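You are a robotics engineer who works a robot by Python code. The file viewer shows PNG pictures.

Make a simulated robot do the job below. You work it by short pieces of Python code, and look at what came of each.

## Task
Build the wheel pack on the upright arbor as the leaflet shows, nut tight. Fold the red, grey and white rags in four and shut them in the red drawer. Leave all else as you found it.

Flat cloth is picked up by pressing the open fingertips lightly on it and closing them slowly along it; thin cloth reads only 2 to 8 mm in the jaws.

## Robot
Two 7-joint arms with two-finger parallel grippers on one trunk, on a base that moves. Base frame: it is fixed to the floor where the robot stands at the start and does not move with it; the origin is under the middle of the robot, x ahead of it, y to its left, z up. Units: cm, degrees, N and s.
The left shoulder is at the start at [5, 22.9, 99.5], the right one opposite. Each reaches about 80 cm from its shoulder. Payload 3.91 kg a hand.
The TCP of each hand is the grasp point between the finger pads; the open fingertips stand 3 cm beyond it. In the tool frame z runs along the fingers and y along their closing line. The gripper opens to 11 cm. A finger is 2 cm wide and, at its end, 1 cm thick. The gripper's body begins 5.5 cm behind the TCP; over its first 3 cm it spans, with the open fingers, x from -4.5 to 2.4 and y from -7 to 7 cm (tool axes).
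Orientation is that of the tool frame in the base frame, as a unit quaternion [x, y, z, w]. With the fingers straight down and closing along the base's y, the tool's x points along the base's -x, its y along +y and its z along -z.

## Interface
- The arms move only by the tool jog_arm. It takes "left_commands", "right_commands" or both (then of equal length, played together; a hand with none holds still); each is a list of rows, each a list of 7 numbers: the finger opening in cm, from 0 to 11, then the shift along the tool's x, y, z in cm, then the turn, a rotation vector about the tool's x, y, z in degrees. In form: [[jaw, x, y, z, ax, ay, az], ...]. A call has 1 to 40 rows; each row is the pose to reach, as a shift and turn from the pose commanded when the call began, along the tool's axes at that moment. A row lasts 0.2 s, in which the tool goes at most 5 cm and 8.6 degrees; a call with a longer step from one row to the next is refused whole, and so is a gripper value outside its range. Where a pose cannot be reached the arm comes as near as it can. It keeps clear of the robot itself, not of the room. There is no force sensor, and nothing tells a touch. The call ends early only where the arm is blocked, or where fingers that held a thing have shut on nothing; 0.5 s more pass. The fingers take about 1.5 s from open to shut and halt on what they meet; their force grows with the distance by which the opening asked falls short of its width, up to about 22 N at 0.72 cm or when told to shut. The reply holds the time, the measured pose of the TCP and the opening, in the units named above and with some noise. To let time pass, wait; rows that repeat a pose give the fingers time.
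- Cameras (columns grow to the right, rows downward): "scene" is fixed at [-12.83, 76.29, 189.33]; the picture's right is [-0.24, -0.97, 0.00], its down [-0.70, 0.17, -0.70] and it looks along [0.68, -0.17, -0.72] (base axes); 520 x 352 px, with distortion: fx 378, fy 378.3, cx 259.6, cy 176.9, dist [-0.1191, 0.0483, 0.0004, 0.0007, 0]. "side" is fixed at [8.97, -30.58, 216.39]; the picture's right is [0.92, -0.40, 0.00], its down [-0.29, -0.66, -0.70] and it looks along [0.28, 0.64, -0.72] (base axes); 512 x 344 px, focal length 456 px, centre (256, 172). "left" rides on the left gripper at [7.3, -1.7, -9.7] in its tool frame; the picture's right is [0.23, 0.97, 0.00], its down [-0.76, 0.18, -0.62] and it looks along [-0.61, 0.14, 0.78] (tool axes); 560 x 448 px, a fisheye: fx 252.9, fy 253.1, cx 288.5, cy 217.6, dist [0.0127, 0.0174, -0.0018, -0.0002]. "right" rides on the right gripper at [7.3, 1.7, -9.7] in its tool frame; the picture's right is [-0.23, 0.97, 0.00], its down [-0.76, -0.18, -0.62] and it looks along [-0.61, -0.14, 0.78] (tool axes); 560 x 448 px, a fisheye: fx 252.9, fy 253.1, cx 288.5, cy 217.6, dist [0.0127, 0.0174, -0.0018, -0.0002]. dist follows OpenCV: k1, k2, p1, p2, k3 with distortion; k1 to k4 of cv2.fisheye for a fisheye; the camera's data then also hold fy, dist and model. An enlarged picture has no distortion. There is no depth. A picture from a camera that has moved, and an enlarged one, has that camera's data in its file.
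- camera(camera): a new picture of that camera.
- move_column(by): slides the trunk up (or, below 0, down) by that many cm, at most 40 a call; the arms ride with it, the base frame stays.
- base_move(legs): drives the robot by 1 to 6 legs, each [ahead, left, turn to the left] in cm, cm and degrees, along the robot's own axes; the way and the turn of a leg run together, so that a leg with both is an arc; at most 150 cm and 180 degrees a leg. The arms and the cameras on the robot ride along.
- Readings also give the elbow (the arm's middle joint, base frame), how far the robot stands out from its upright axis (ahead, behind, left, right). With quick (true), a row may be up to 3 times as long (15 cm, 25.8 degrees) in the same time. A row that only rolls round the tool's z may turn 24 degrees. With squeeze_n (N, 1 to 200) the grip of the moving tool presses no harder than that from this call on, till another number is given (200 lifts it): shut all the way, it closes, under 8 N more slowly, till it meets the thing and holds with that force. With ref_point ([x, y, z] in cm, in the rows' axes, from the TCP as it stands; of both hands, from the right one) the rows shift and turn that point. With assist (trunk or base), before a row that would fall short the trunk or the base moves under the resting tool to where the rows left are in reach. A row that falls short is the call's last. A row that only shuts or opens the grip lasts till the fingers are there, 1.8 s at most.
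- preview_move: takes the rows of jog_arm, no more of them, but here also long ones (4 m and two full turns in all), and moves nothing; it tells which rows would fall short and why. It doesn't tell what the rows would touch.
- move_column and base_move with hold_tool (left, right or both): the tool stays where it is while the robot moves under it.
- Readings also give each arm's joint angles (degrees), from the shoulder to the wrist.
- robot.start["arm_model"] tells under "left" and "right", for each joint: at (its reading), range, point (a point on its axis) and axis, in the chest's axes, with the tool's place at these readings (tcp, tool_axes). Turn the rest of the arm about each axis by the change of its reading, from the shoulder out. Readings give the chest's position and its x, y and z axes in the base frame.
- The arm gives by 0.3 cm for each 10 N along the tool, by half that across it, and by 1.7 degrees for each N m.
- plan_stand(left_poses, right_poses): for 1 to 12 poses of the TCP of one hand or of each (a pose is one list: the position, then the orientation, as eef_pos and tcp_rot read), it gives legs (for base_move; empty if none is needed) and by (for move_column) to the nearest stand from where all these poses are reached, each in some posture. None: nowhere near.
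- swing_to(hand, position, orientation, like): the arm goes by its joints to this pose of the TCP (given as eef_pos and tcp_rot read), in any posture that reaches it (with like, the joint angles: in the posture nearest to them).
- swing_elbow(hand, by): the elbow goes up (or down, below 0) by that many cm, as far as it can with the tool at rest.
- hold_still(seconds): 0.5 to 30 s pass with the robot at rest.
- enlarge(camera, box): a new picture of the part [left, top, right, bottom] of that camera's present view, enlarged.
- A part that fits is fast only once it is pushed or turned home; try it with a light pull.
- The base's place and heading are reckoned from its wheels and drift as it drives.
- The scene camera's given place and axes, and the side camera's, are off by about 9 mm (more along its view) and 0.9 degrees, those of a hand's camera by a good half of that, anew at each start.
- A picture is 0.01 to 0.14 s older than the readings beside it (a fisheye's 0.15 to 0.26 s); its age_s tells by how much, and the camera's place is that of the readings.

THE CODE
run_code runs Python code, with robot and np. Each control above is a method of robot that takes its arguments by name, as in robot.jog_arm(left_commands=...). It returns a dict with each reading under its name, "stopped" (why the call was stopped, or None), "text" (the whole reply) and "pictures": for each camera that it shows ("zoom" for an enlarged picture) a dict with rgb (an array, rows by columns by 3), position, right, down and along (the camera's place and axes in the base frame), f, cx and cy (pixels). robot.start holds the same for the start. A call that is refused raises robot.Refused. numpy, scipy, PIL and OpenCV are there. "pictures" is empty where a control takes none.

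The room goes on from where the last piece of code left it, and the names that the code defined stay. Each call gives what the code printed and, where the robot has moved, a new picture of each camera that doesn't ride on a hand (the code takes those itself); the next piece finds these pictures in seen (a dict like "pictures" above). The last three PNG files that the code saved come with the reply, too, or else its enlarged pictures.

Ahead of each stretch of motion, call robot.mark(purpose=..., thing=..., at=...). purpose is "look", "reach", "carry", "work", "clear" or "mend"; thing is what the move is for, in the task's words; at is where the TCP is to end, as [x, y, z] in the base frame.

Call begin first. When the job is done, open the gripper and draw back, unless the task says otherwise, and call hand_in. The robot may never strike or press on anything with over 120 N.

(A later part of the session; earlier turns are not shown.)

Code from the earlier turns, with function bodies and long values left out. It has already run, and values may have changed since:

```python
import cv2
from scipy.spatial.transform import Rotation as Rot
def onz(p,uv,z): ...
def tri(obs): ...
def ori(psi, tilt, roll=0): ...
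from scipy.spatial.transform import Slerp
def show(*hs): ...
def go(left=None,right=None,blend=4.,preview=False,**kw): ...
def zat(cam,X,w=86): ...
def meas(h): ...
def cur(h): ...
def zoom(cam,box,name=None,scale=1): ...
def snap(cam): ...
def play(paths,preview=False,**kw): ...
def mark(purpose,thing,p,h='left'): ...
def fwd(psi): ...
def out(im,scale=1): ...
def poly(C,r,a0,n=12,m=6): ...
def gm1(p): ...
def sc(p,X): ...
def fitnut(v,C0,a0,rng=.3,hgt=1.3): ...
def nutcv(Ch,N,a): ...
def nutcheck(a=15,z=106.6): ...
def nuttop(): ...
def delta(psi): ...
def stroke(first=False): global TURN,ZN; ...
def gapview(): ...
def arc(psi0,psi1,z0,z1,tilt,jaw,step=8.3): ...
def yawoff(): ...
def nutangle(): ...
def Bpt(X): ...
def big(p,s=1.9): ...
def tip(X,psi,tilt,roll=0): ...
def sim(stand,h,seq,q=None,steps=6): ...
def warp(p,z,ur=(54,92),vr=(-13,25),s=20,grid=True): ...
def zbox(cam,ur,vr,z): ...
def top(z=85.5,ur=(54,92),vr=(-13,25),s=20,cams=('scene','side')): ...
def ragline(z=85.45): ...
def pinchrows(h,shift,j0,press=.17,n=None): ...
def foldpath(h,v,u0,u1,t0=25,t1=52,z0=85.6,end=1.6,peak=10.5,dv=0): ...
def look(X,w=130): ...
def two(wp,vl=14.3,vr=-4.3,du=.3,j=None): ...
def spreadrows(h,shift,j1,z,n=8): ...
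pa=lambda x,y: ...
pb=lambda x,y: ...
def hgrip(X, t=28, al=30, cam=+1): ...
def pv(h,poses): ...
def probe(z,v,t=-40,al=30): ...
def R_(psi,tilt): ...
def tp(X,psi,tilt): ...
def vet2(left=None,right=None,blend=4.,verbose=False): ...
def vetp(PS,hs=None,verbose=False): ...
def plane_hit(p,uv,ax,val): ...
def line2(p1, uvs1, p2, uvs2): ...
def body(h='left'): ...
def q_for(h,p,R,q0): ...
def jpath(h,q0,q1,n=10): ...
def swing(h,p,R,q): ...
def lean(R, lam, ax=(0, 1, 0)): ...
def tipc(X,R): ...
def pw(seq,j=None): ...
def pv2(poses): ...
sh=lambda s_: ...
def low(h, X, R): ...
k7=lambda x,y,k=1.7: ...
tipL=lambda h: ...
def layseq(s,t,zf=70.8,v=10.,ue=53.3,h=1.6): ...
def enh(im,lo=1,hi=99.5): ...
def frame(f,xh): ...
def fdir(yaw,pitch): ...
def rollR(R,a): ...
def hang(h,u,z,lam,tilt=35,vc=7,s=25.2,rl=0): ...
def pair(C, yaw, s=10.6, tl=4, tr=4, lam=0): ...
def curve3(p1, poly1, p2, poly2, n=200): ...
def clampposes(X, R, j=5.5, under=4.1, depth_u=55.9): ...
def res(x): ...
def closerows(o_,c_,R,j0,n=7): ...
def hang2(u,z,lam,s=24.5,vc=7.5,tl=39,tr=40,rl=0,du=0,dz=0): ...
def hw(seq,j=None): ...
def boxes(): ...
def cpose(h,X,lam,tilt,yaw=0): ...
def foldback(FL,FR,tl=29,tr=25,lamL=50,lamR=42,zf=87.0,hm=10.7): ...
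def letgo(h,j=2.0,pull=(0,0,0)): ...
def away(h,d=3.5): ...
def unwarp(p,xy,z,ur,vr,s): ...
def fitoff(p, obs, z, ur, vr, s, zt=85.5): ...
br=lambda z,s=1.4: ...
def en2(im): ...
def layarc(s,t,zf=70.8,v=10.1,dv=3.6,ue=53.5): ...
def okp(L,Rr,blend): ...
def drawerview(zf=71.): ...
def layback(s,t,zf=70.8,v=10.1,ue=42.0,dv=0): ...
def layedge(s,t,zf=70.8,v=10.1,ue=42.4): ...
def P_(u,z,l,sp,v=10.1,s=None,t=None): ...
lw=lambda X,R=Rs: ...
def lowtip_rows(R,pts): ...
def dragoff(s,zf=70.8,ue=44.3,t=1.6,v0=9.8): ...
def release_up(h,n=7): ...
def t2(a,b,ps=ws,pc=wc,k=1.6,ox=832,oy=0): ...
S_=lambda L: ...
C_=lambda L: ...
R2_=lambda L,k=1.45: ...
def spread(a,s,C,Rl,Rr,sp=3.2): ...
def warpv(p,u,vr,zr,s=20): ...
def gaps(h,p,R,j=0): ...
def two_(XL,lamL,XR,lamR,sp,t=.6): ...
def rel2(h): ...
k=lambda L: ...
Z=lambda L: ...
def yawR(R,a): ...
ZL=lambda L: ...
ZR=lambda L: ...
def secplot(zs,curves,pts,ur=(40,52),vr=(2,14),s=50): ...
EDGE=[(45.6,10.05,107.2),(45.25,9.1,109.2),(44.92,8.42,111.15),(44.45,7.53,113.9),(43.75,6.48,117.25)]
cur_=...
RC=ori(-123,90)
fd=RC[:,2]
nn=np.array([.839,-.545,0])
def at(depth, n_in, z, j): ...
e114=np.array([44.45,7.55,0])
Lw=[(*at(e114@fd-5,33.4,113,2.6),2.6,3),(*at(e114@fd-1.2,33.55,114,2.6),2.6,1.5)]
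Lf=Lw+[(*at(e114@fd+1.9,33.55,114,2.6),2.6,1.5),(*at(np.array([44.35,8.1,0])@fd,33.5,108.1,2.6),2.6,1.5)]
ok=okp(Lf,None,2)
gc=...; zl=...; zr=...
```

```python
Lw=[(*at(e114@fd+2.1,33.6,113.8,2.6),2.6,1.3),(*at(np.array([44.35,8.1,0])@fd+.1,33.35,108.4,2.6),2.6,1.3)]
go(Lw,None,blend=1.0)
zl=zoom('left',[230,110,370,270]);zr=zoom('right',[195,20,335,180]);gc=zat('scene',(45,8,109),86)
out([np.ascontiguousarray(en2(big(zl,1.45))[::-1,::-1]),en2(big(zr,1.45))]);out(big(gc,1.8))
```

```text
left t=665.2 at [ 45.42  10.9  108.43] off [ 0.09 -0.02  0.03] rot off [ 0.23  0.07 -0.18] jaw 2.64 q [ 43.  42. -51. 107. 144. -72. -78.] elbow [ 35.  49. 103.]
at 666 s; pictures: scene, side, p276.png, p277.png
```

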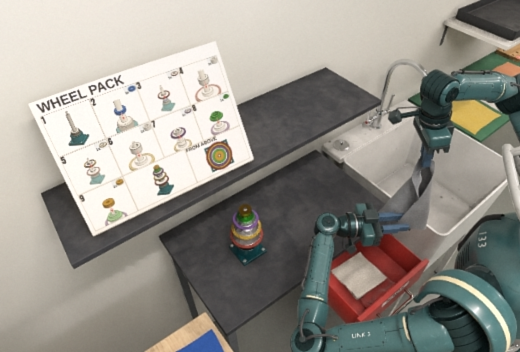

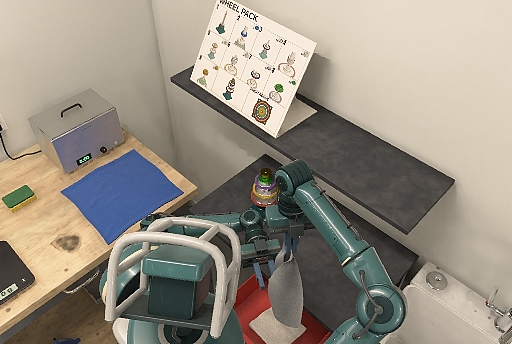

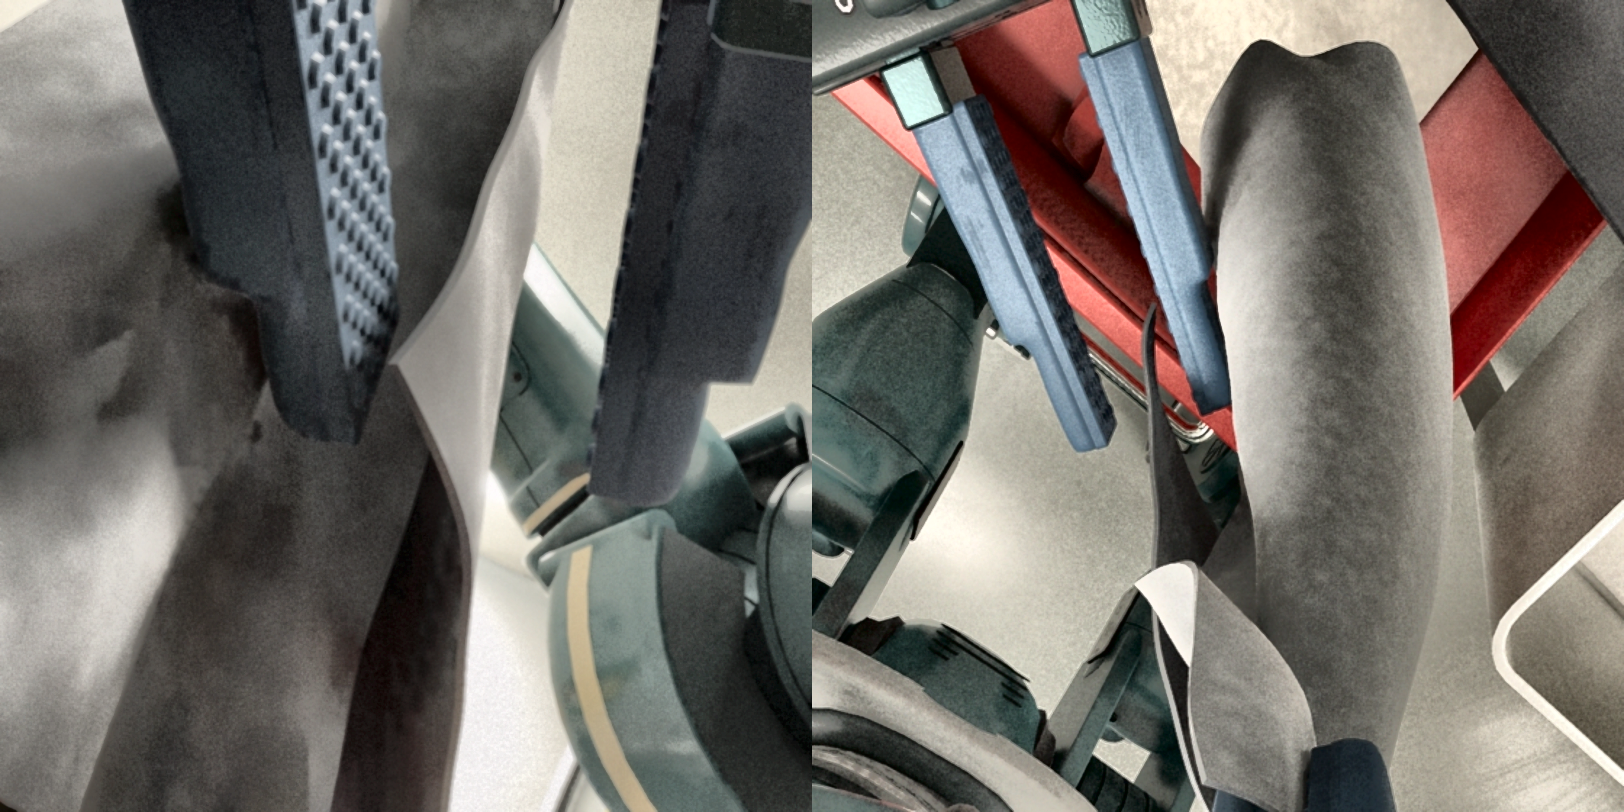

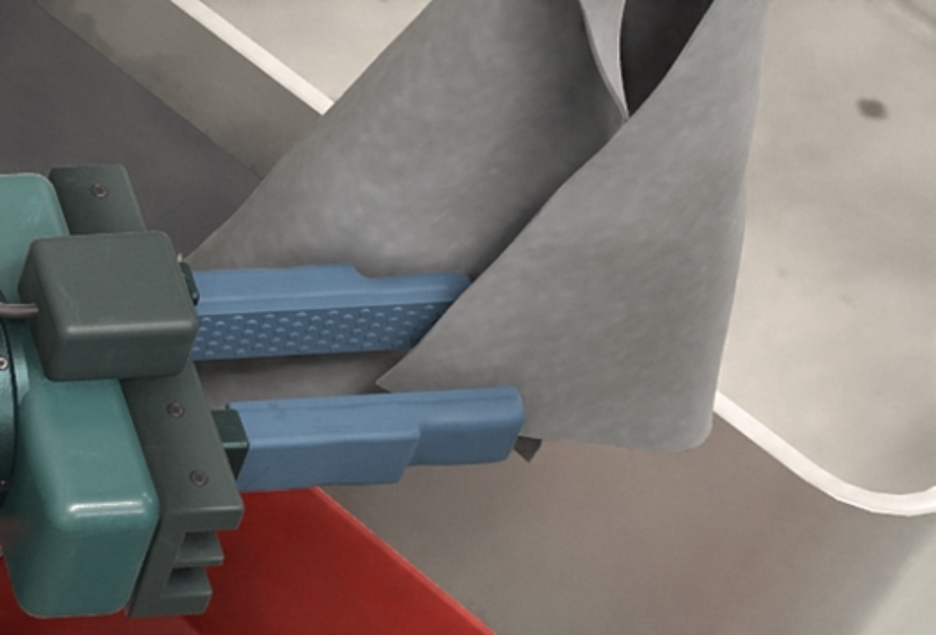

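```python
Xc,e=tri([(gc,(377/1.8,384/1.8)),(zl,((812-390)/1.45,(812-362)/1.45)),(zr,((1155-812)/1.45,303/1.45))]);p,R=meas('left');print(Xc,e,(Xc-p)@R)
p,R=cur('left');d=fd*.45+[0,0,-.35]+nn*.35
rows=[(p+d*a,R,2.6*(1-b)) for a,b in((.35,.17),(.7,.36),(1,1))]
play({'left':rows});show('left')
zl=zoom('left',[230,110,370,270]);zr=zoom('right',[195,20,335,180]);gc=zat('scene',(45,8,109),86)
out([np.ascontiguousarray(en2(big(zl,1.45))[::-1,::-1]),en2(big(zr,1.45))]);out(big(gc,1.8))
```

```text
[ 45.49   9.39 107.2 ] [0.54 0.32 0.58] [1.23 0.89 1.23]
left t=667.3 at [ 45.46  10.41 108.1 ] off [0.09 0.06 0.05] rot off [ 0.16  0.05 -0.11] jaw 0.19 q [ 43.  41. -51. 106. 144. -72. -78.] elbow [ 35.  48. 103.]
at 668 s; pictures: scene, side, p278.png, p279.png
```

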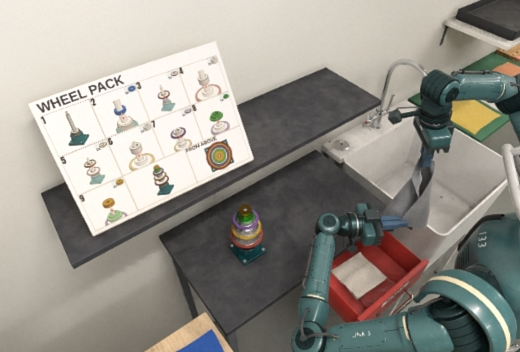

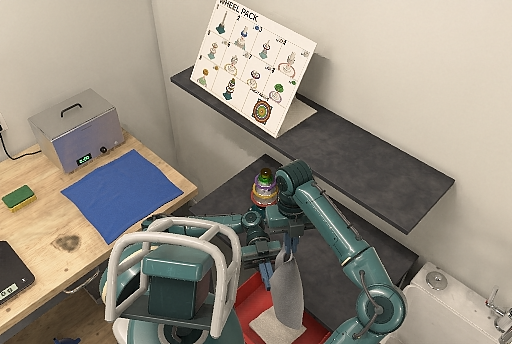

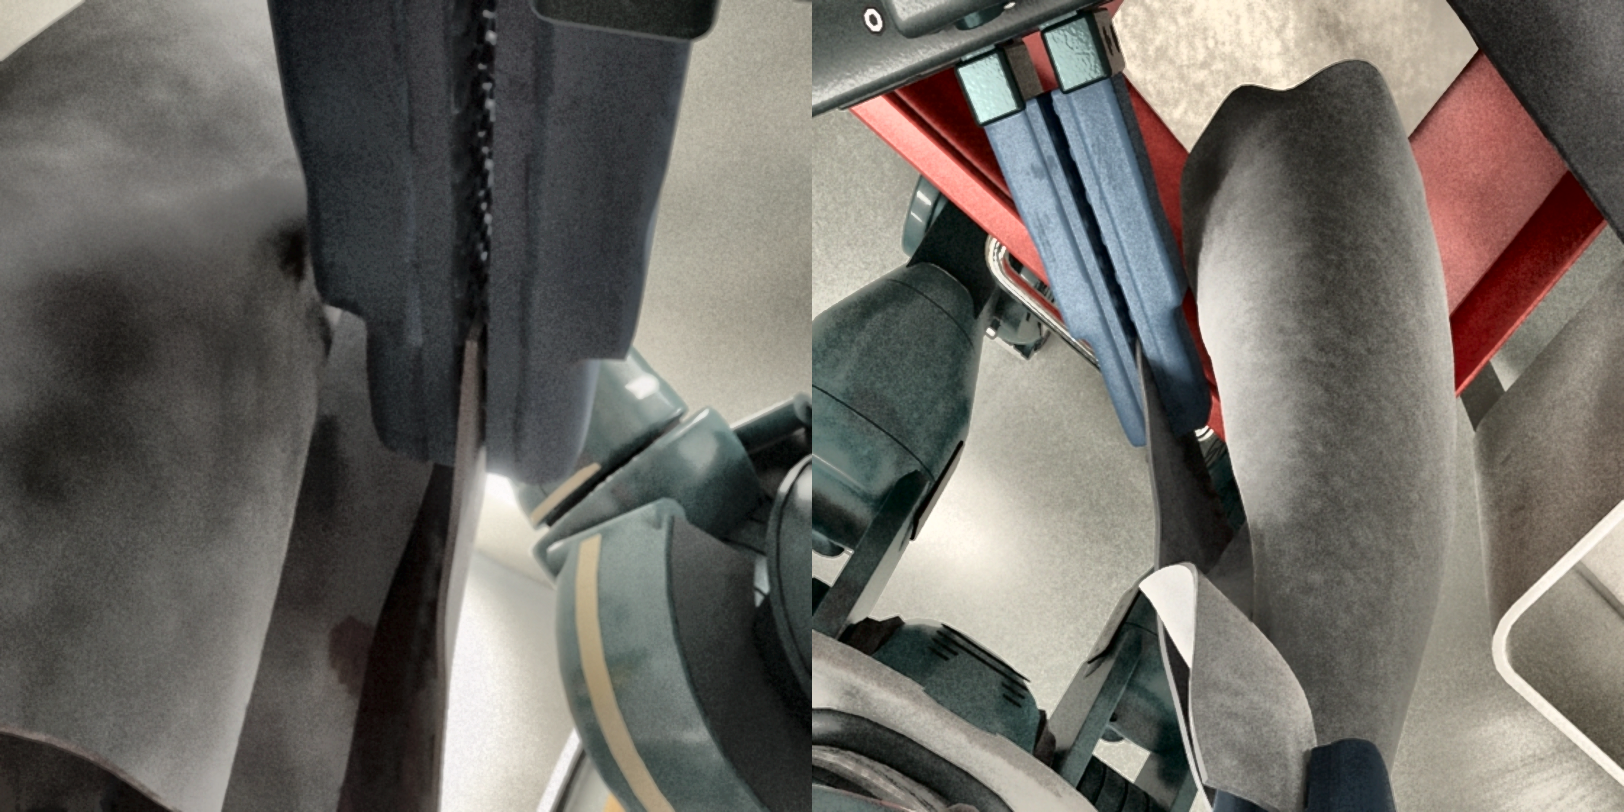

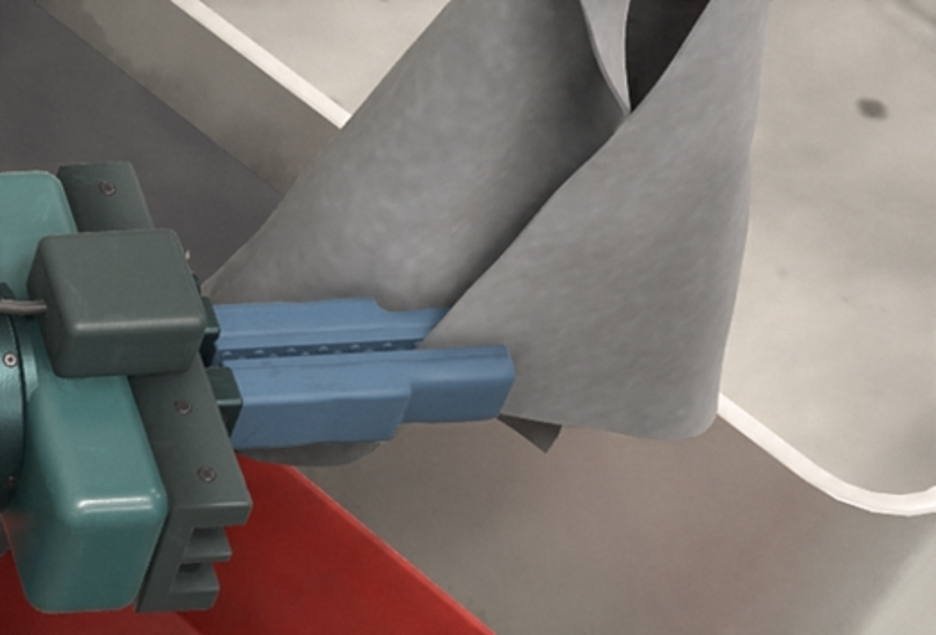

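```python
W_=[((45,12,108.5),(-112,80),(47,2,124),(190,8)),((48,15.5,111),(-100,60),(50,0,121.5),(145,10)),((53,17.5,114),(-93,38),(53.5,-1.5,118.5),(110,14)),((57,18.4,116),(-90,22),(57,-2,116),(90,18))]
def dual(seq,blend=4,j=0):
    # common timing for both hands: seq of (Lpose,Rpose,rows)
    P0=[(cur('left'),cur('right'))]+[(a,b) for a,b,n in seq];ts=np.r_[0,np.cumsum([n for a,b,n in seq])];N=int(ts[-1])+3
    x=np.arange(1,N+1)/N;r=2.5/N;vv=1/(1-r)
    f=np.where(x<r,vv*x*x/(2*r),np.where(x>1-r,1-vv*(1-x)**2/(2*r),vv*(x-r/2)))*ts[-1]
    from scipy.interpolate import PchipInterpolator as PC
    o={}
    for i,h in enumerate(('left','right')):
        P=PC(ts,np.array([q[i][0] for q in P0]))(f);Rs=Slerp(ts,Rot.from_matrix(np.array([q[i][1] for q in P0])))(np.clip(f,0,ts[-1])).as_matrix()
        o[h]=[(P[k_],Rs[k_],j) for k_ in range(N)]
    return o
PS=dual([(tipc(a,ori(*b)),tipc(c,ori(*d)),n) for (a,b,c,d),n in zip(W_,(6,6,5,4))])
vetp(PS);play(PS,preview=True)
print(np.round([np.linalg.norm(a[0]+3*a[1][:,2]-b[0]-3*b[1][:,2]) for a,b in zip(PS['left'],PS['right'])],1))
```

```text
left 24 rows {'ik': (-0.0, 23)} q range [ 42.  41. -62. 100. 107. -99. -78.] [ 91.  62. -48. 121. 144. -63. -25.]
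right 24 rows {'ik': (-0.0, 23)} q range [ 128.   11. -120.   85.  132. -112. -151.] [136.  31. -84.  96. 141. -70. -39.]
hand-hand 16.3 at row 12
every row is in reach
[18.5 18.5 18.5 18.5 18.5 18.5 18.5 18.6 18.7 18.7 18.7 18.8 18.8 18.9 18.9 19.1 19.2 19.4 19.6 19.8 20.  20.2 20.4 20.4]
at 668 s; pictures: scene, side
```

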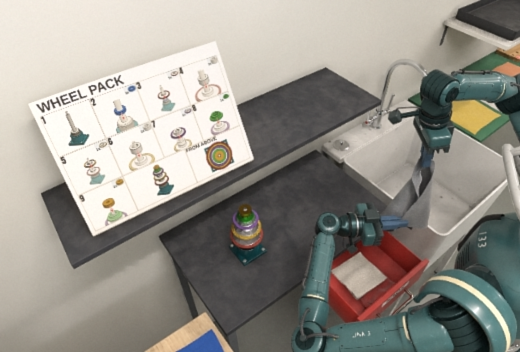

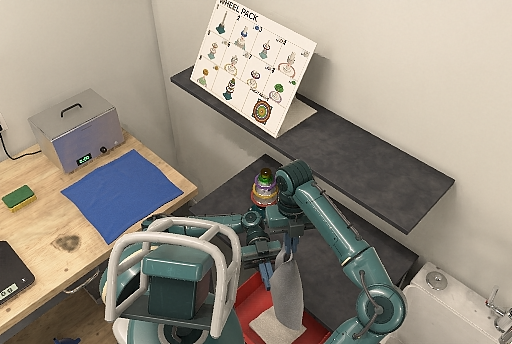

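```python
mark('work','grey rag',PS['left'][-1][0],'left')
play(PS);show('left','right')
gs=zat('side',(57,8,104),150);gc=zat('scene',(57,8,104),150);out([big(gs,1.6),big(gc,1.6)])
pl=snap('left');pr=snap('right');out([big(pl,1.45),big(pr,1.45)])
out([warpv(gs,57,(-12,26),(85,121),21),warpv(gc,57,(-12,26),(85,121),21)])
```

```text
left t=673.4 at [ 57.04  19.47 118.77] off [ 0.04 -0.05 -0.01] rot off [0.16 0.07 0.  ] jaw 0.19 q [ 92.  42. -63. 100. 108. -98. -25.] elbow [ 41.  49. 122.]
right t=673.4 at [ 57.05  -2.97 118.88] off [ 0.05 -0.04  0.03] rot off [ 0.2   0.06 -0.08] jaw 0.26 q [ 133.   32. -117.   96.  136.  -72.  -38.] elbow [ 38. -31. 138.]
at 674 s; pictures: scene, side, p280.png, p281.png, p282.png
```

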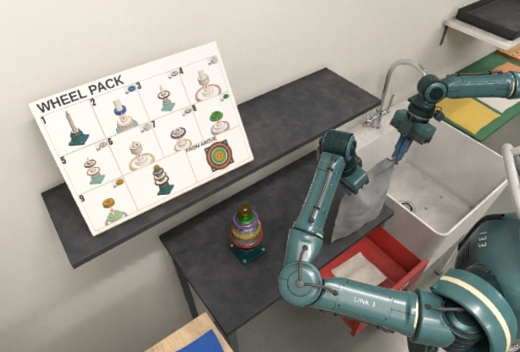

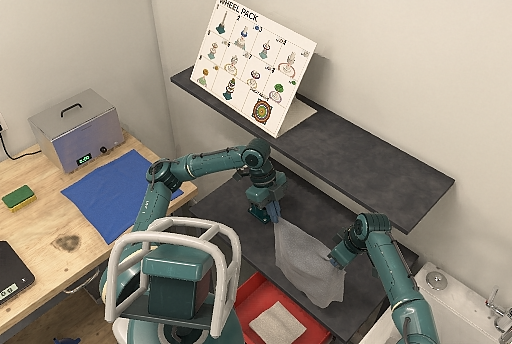

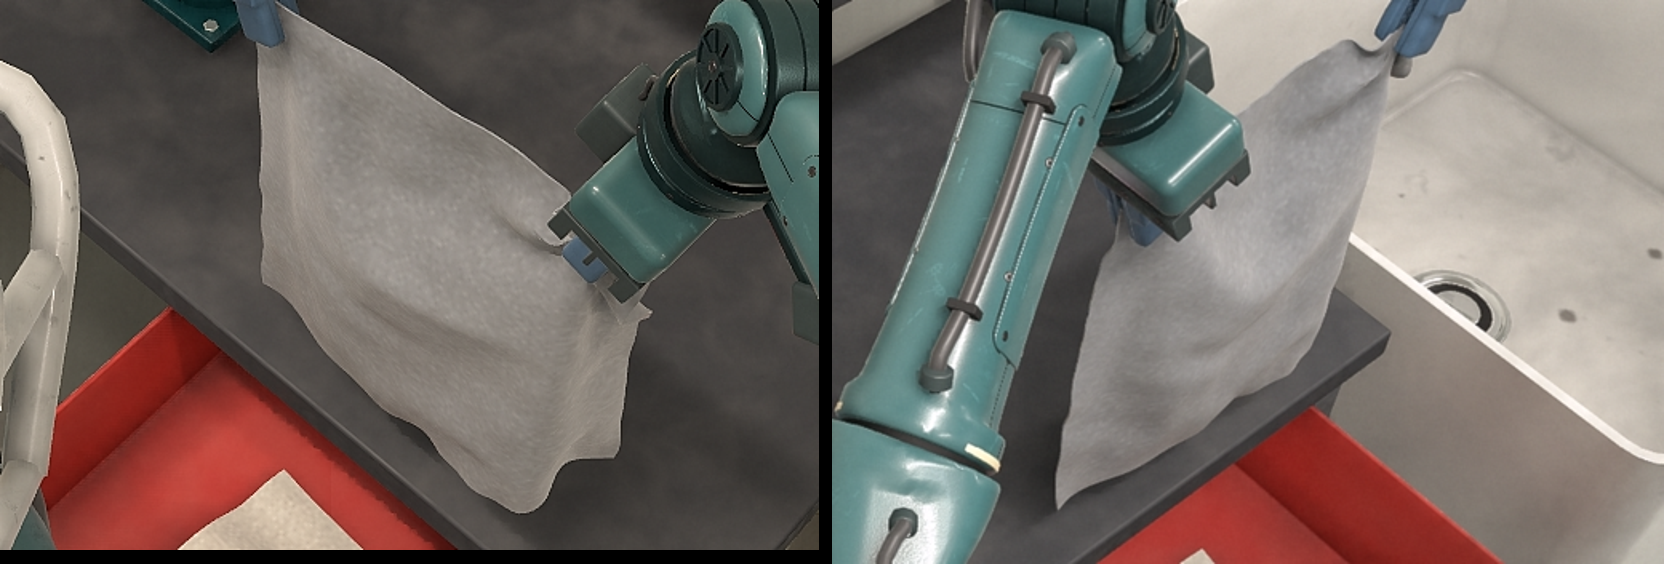

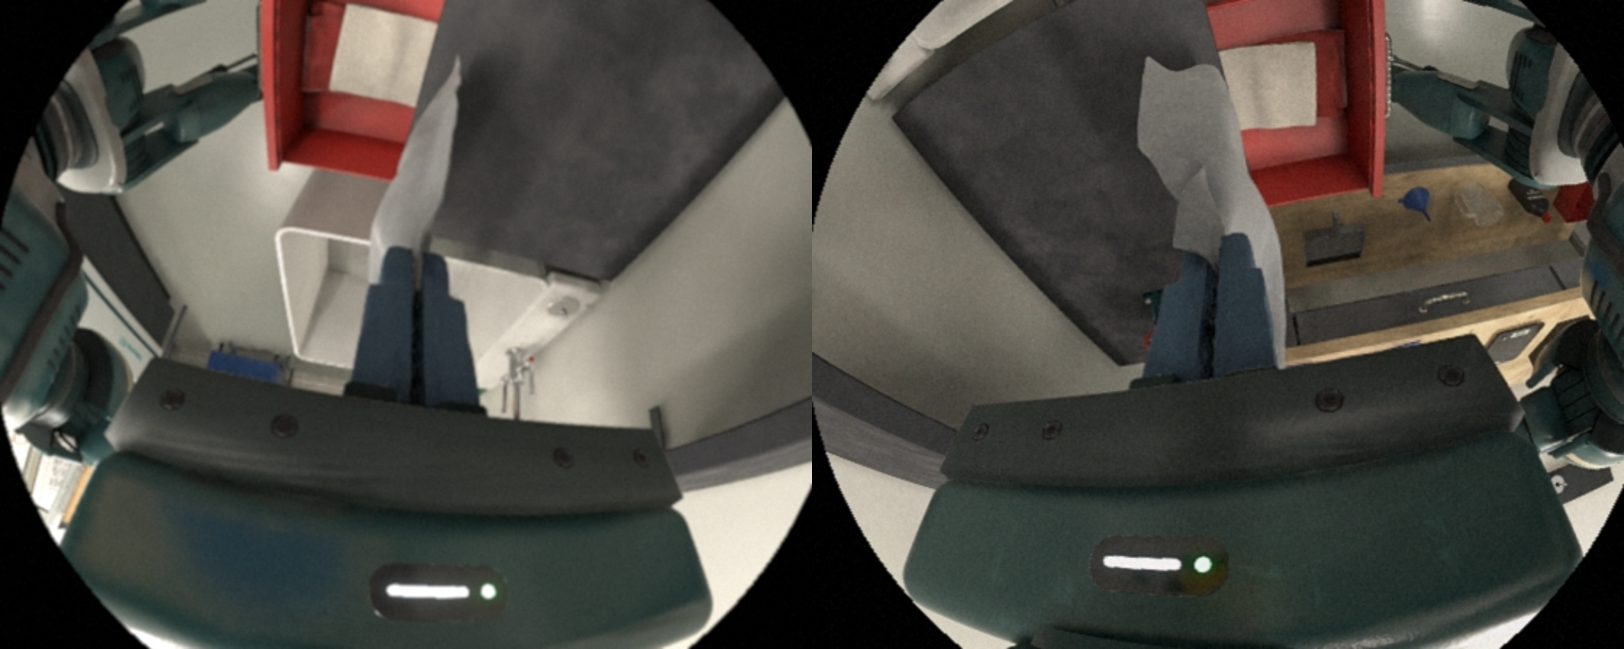

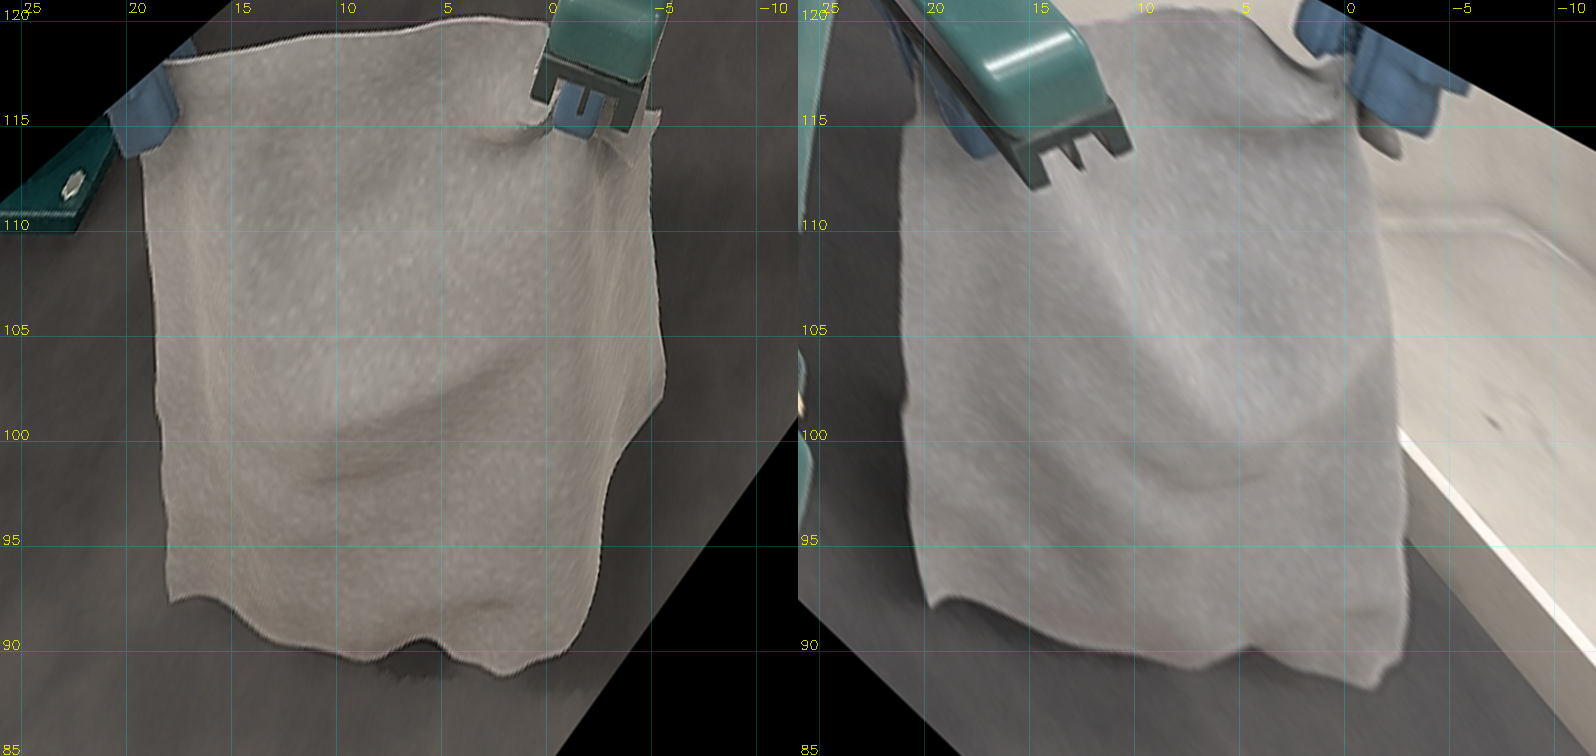

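```python
zr=zoom('right',[190,25,350,215]);gs1=zat('side',(58,4,116),90);gc1=zat('scene',(58,1,116),86)
out(en2(big(zr,2)));out([en2(big(gs1,1.6)),en2(big(gc1,1.6))])
print('BL',tri([(gs,S_([(263,281)])[0]),(gc,C_([(1058,508)])[0])]))
print('BR',tri([(gs,S_([(618,457)])[0]),(pr,((1148-812)/1.45,57/1.45))]))
```

```text
BL (array([57.85, 18.65, 90.53]), array([0.14, 0.14]))
BR (array([61.78, -4.17, 93.33]), array([0.46, 0.46]))
at 674 s; pictures: p283.png, p284.png
```

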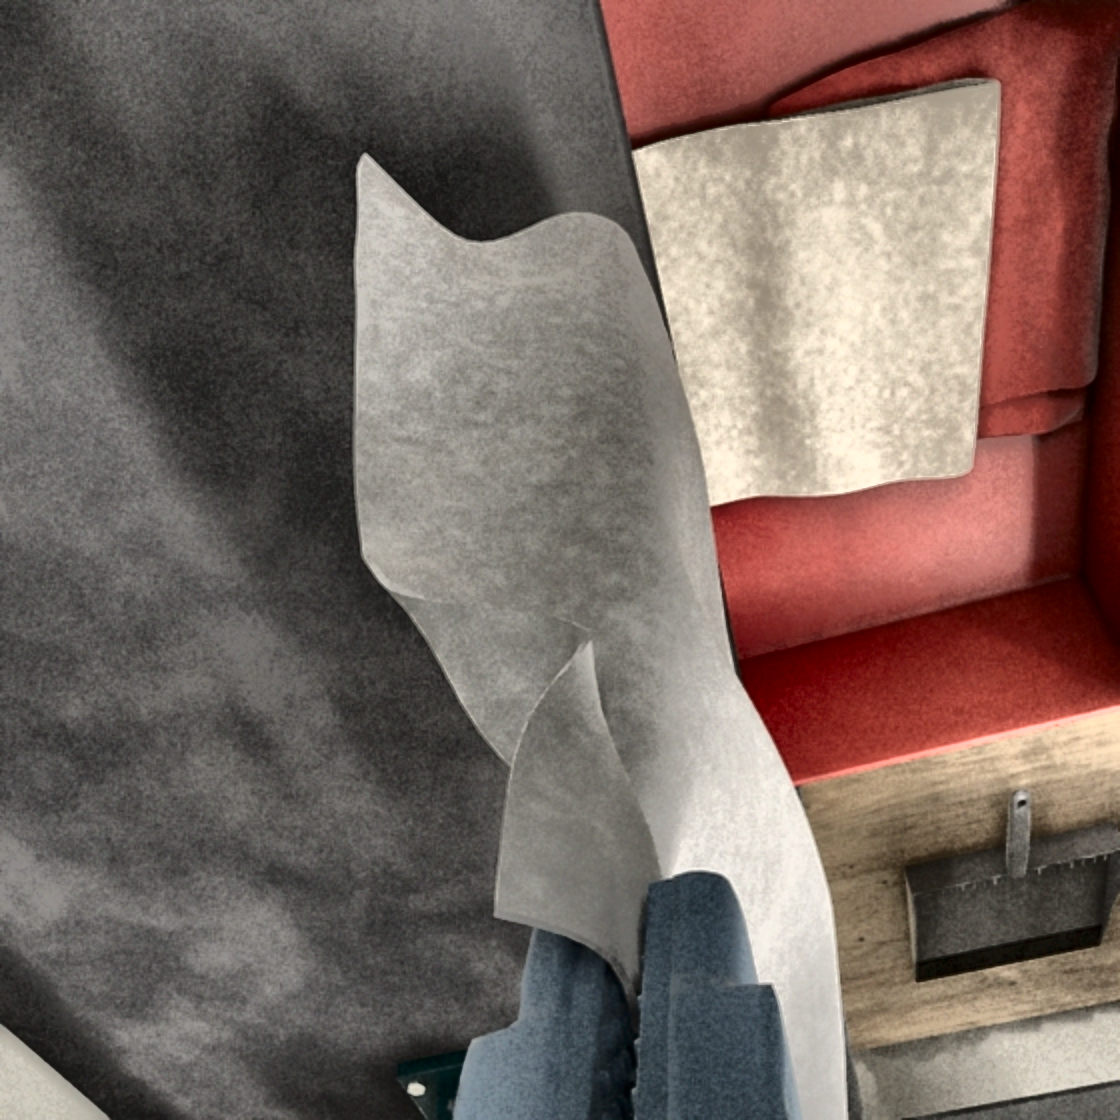

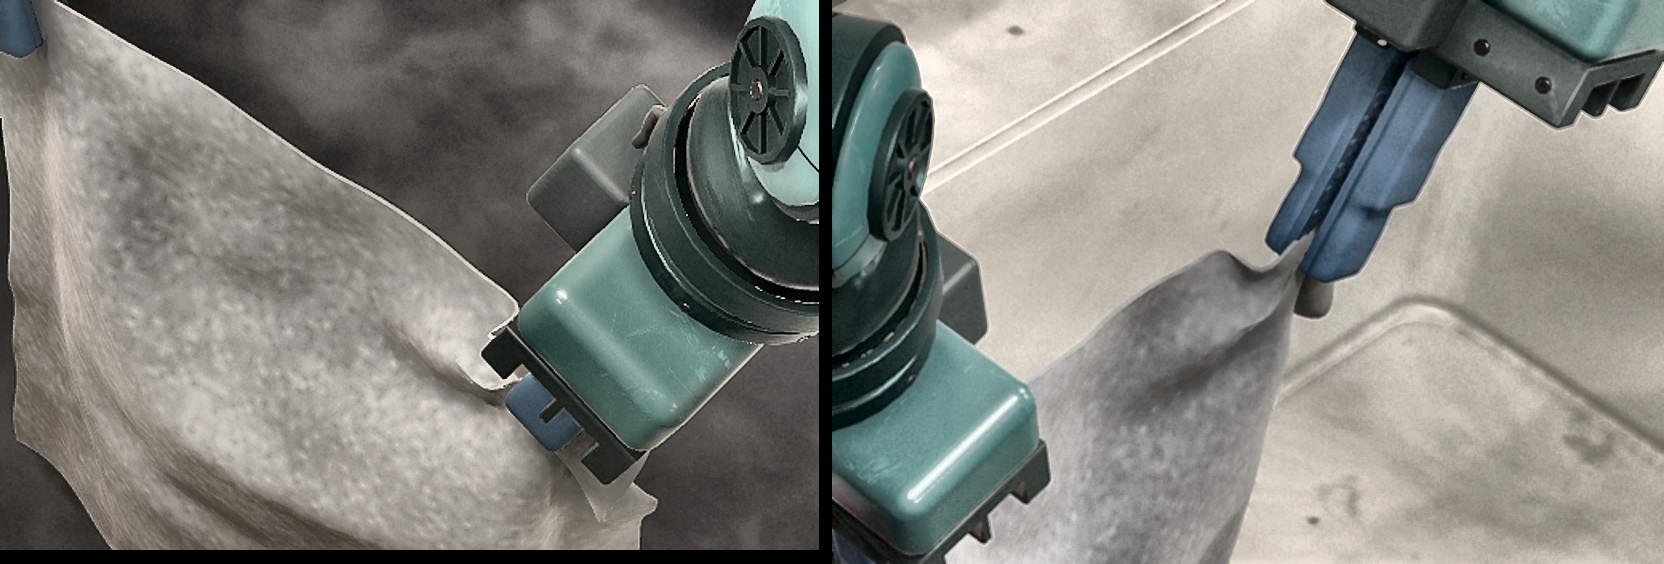

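```python
L,Rr=hw([(hang2(54.5,114.5,2,22.2,7.8,22,38),2.2)])
vet2(L,Rr);ok=okp(L,Rr,3)
if ok:
    go(L,Rr)
    gs=zat('side',(55,8,103),150);gc=zat('scene',(55,8,103),150);out([big(gs,1.6),big(gc,1.6)])
    pl=snap('left');pr=snap('right');out([big(pl,1.45),big(pr,1.45)])
    zr=zoom('right',[190,0,350,215]);gc1=zat('scene',(55,0,114),86);out([en2(big(zr,1.45)),en2(big(gc1,1.6))])
```

```text
left 7 rows {'ik': (-0.0, 6)} q range [ 90.  43. -62. 101. 107. -98. -25.] [ 92.  47. -62. 109. 107. -95. -23.]
right 7 rows {'ik': (-0.0, 6)} q range [ 128.   33. -117.   98.  136.  -70.  -44.] [ 133.   50. -115.  111.  138.  -57.  -38.]
hand-hand 18.7 at row 0
every row is in reach
left t=675.7 at [ 54.5   20.   117.28] off [ 0.1  -0.02  0.  ] rot off [-0.17  0.18 -0.11] jaw 0.19 q [ 90.  47. -62. 109. 107. -96. -23.] elbow [ 40.  51. 121.]
right t=675.7 at [ 54.53  -5.12 116.87] off [0.12 0.03 0.01] rot off [0.22 0.02 0.19] jaw 0.26 q [ 127.   50. -113.  110.  137.  -57.  -44.] elbow [ 35. -39. 132.]
at 677 s; pictures: scene, side, p285.png, p286.png, p287.png
```

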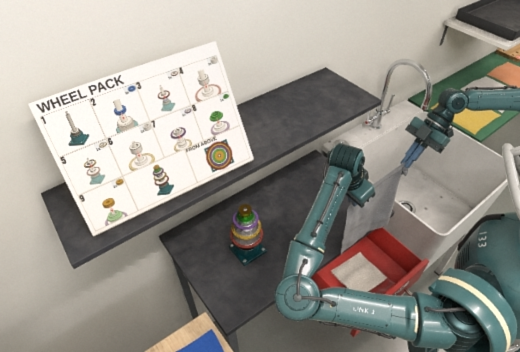

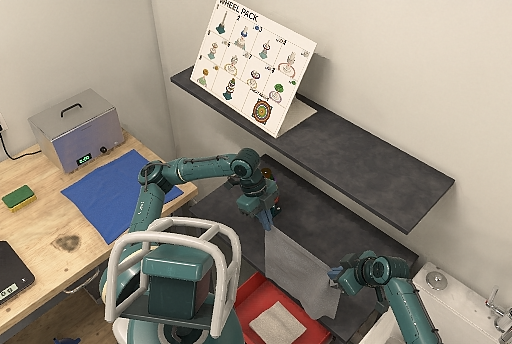

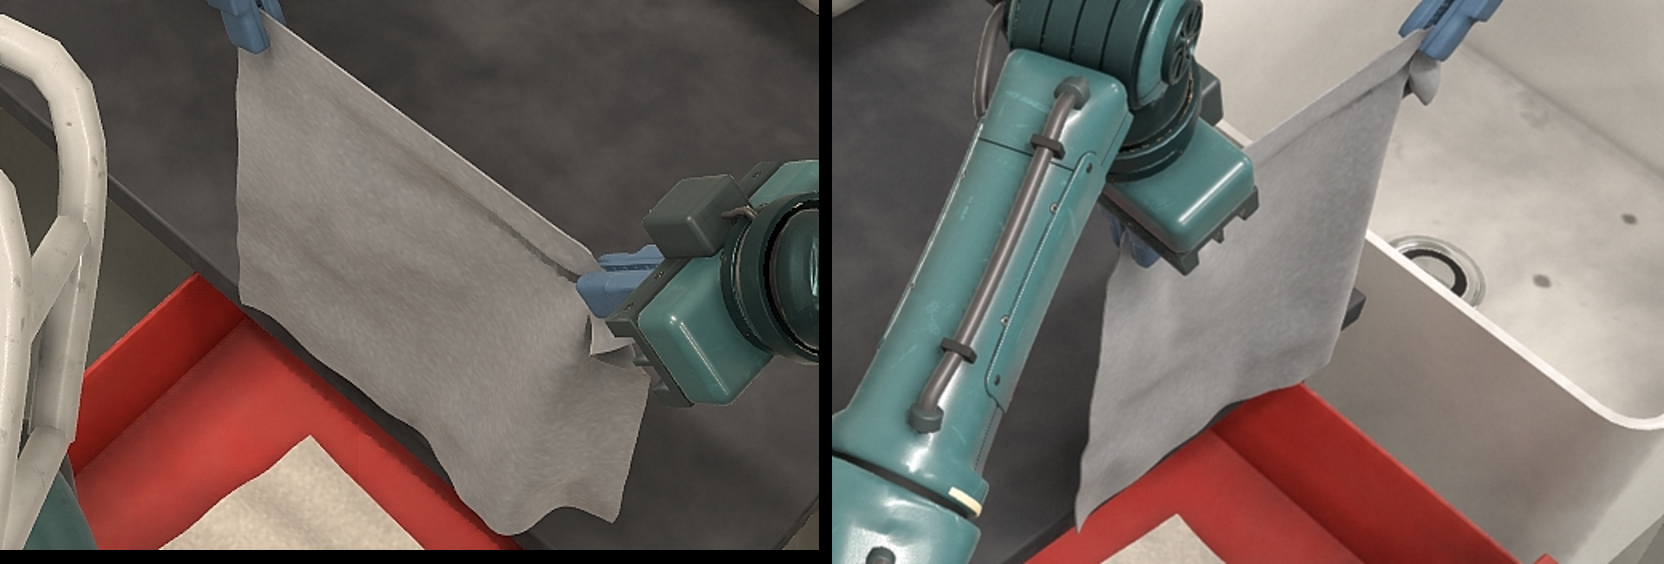

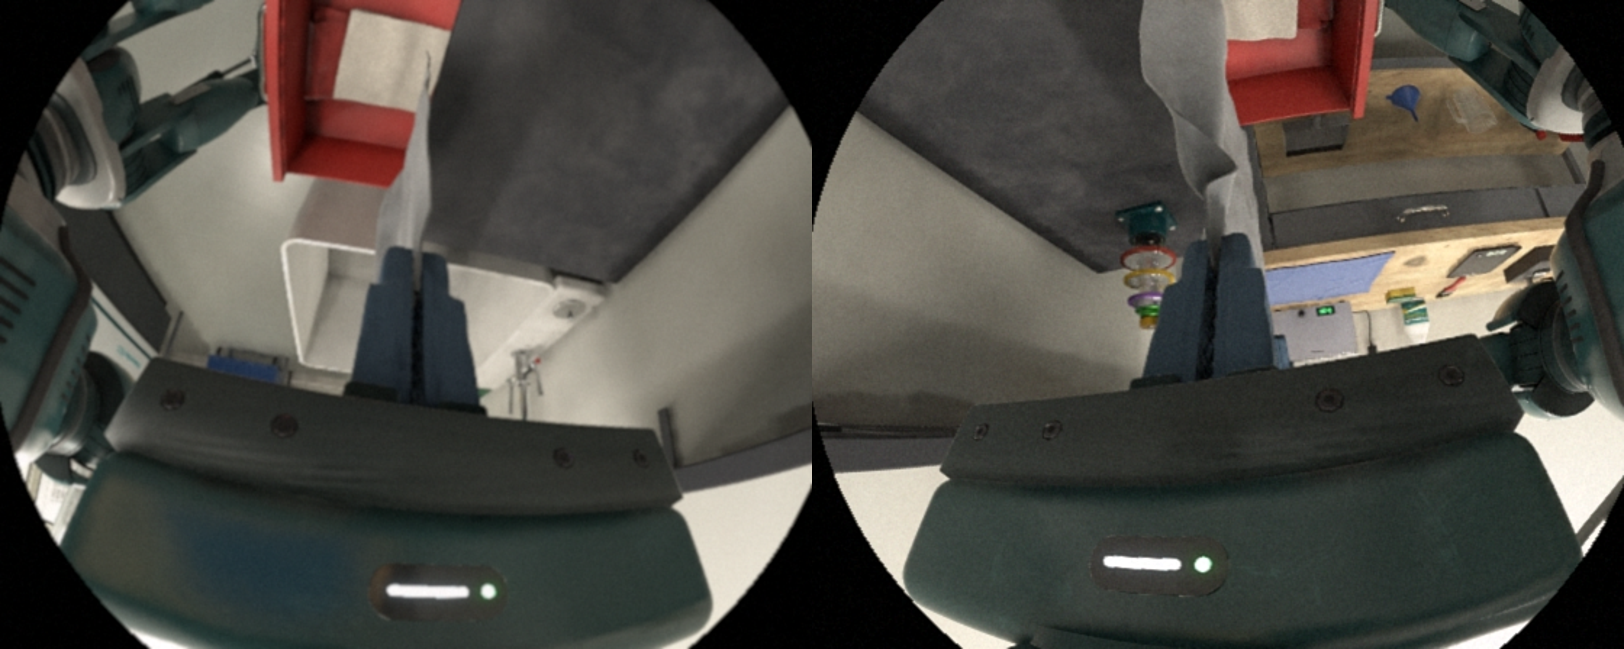

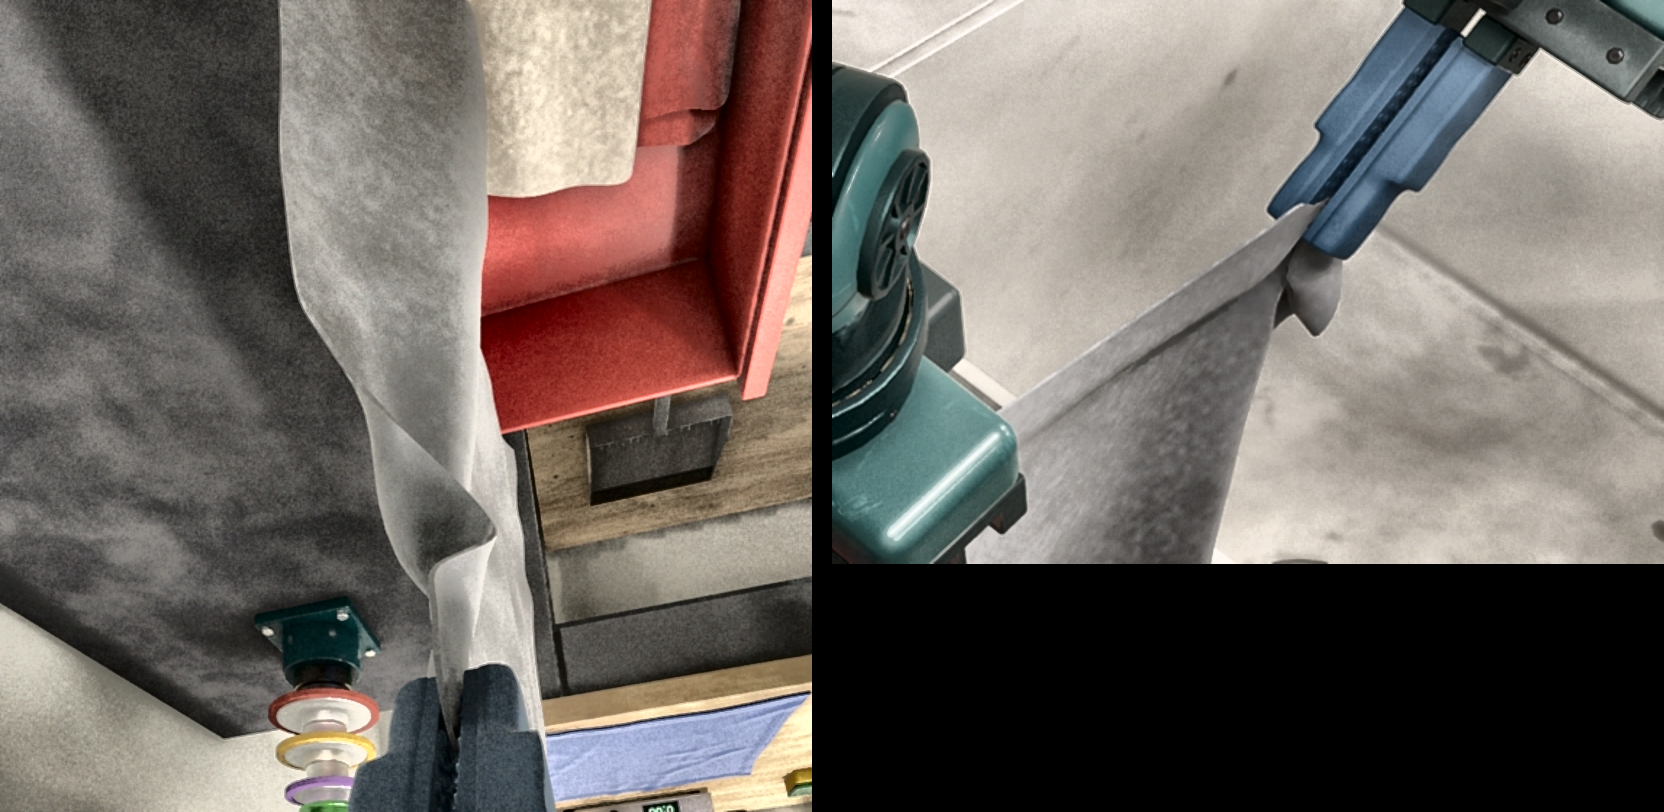

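```python
L,Rr=hw([(hang2(51,110.5,3,22.0,8.2,22,6),2.4)])
vet2(L,Rr);ok=okp(L,Rr,3)
if ok:
    go(L,Rr)
    gs=zat('side',(52,8,99),150);gc=zat('scene',(52,8,99),150);out([big(gs,1.6),big(gc,1.6)])
    pl=snap('left');pr=snap('right');out([big(pl,1.45),big(pr,1.45)])
    zr=zoom('right',[190,20,350,215]);gc1=zat('scene',(51,0,110),86);out([en2(big(zr,1.45)),en2(big(gc1,1.6))])
```

```text
left 9 rows {'ik': (-0.0, 8)} q range [ 85.  47. -62. 110. 104. -95. -22.] [ 89.  53. -62. 121. 107. -90. -19.]
right 9 rows {'ik': (-0.0, 8)} q range [ 128.   30. -120.  111.  127.  -67.  -42.] [ 138.   50. -114.  114.  136.  -58.  -22.]
hand-hand 17.9 at row 8
every row is in reach
left t=679.7 at [ 51.01  20.34 113.25] off [ 0.15  0.01 -0.03] rot off [-0.22  0.18 -0.08] jaw 0.19 q [ 84.  53. -62. 120. 104. -90. -19.] elbow [ 37.  53. 119.]
right t=679.7 at [ 50.98  -3.22 113.47] off [ 0.14 -0.1  -0.01] rot off [-0.03  0.22 -0.01] jaw 0.26 q [ 138.   30. -121.  114.  127.  -67.  -23.] elbow [ 37. -30. 140.]
at 680 s; pictures: scene, side, p288.png, p289.png, p290.png
```

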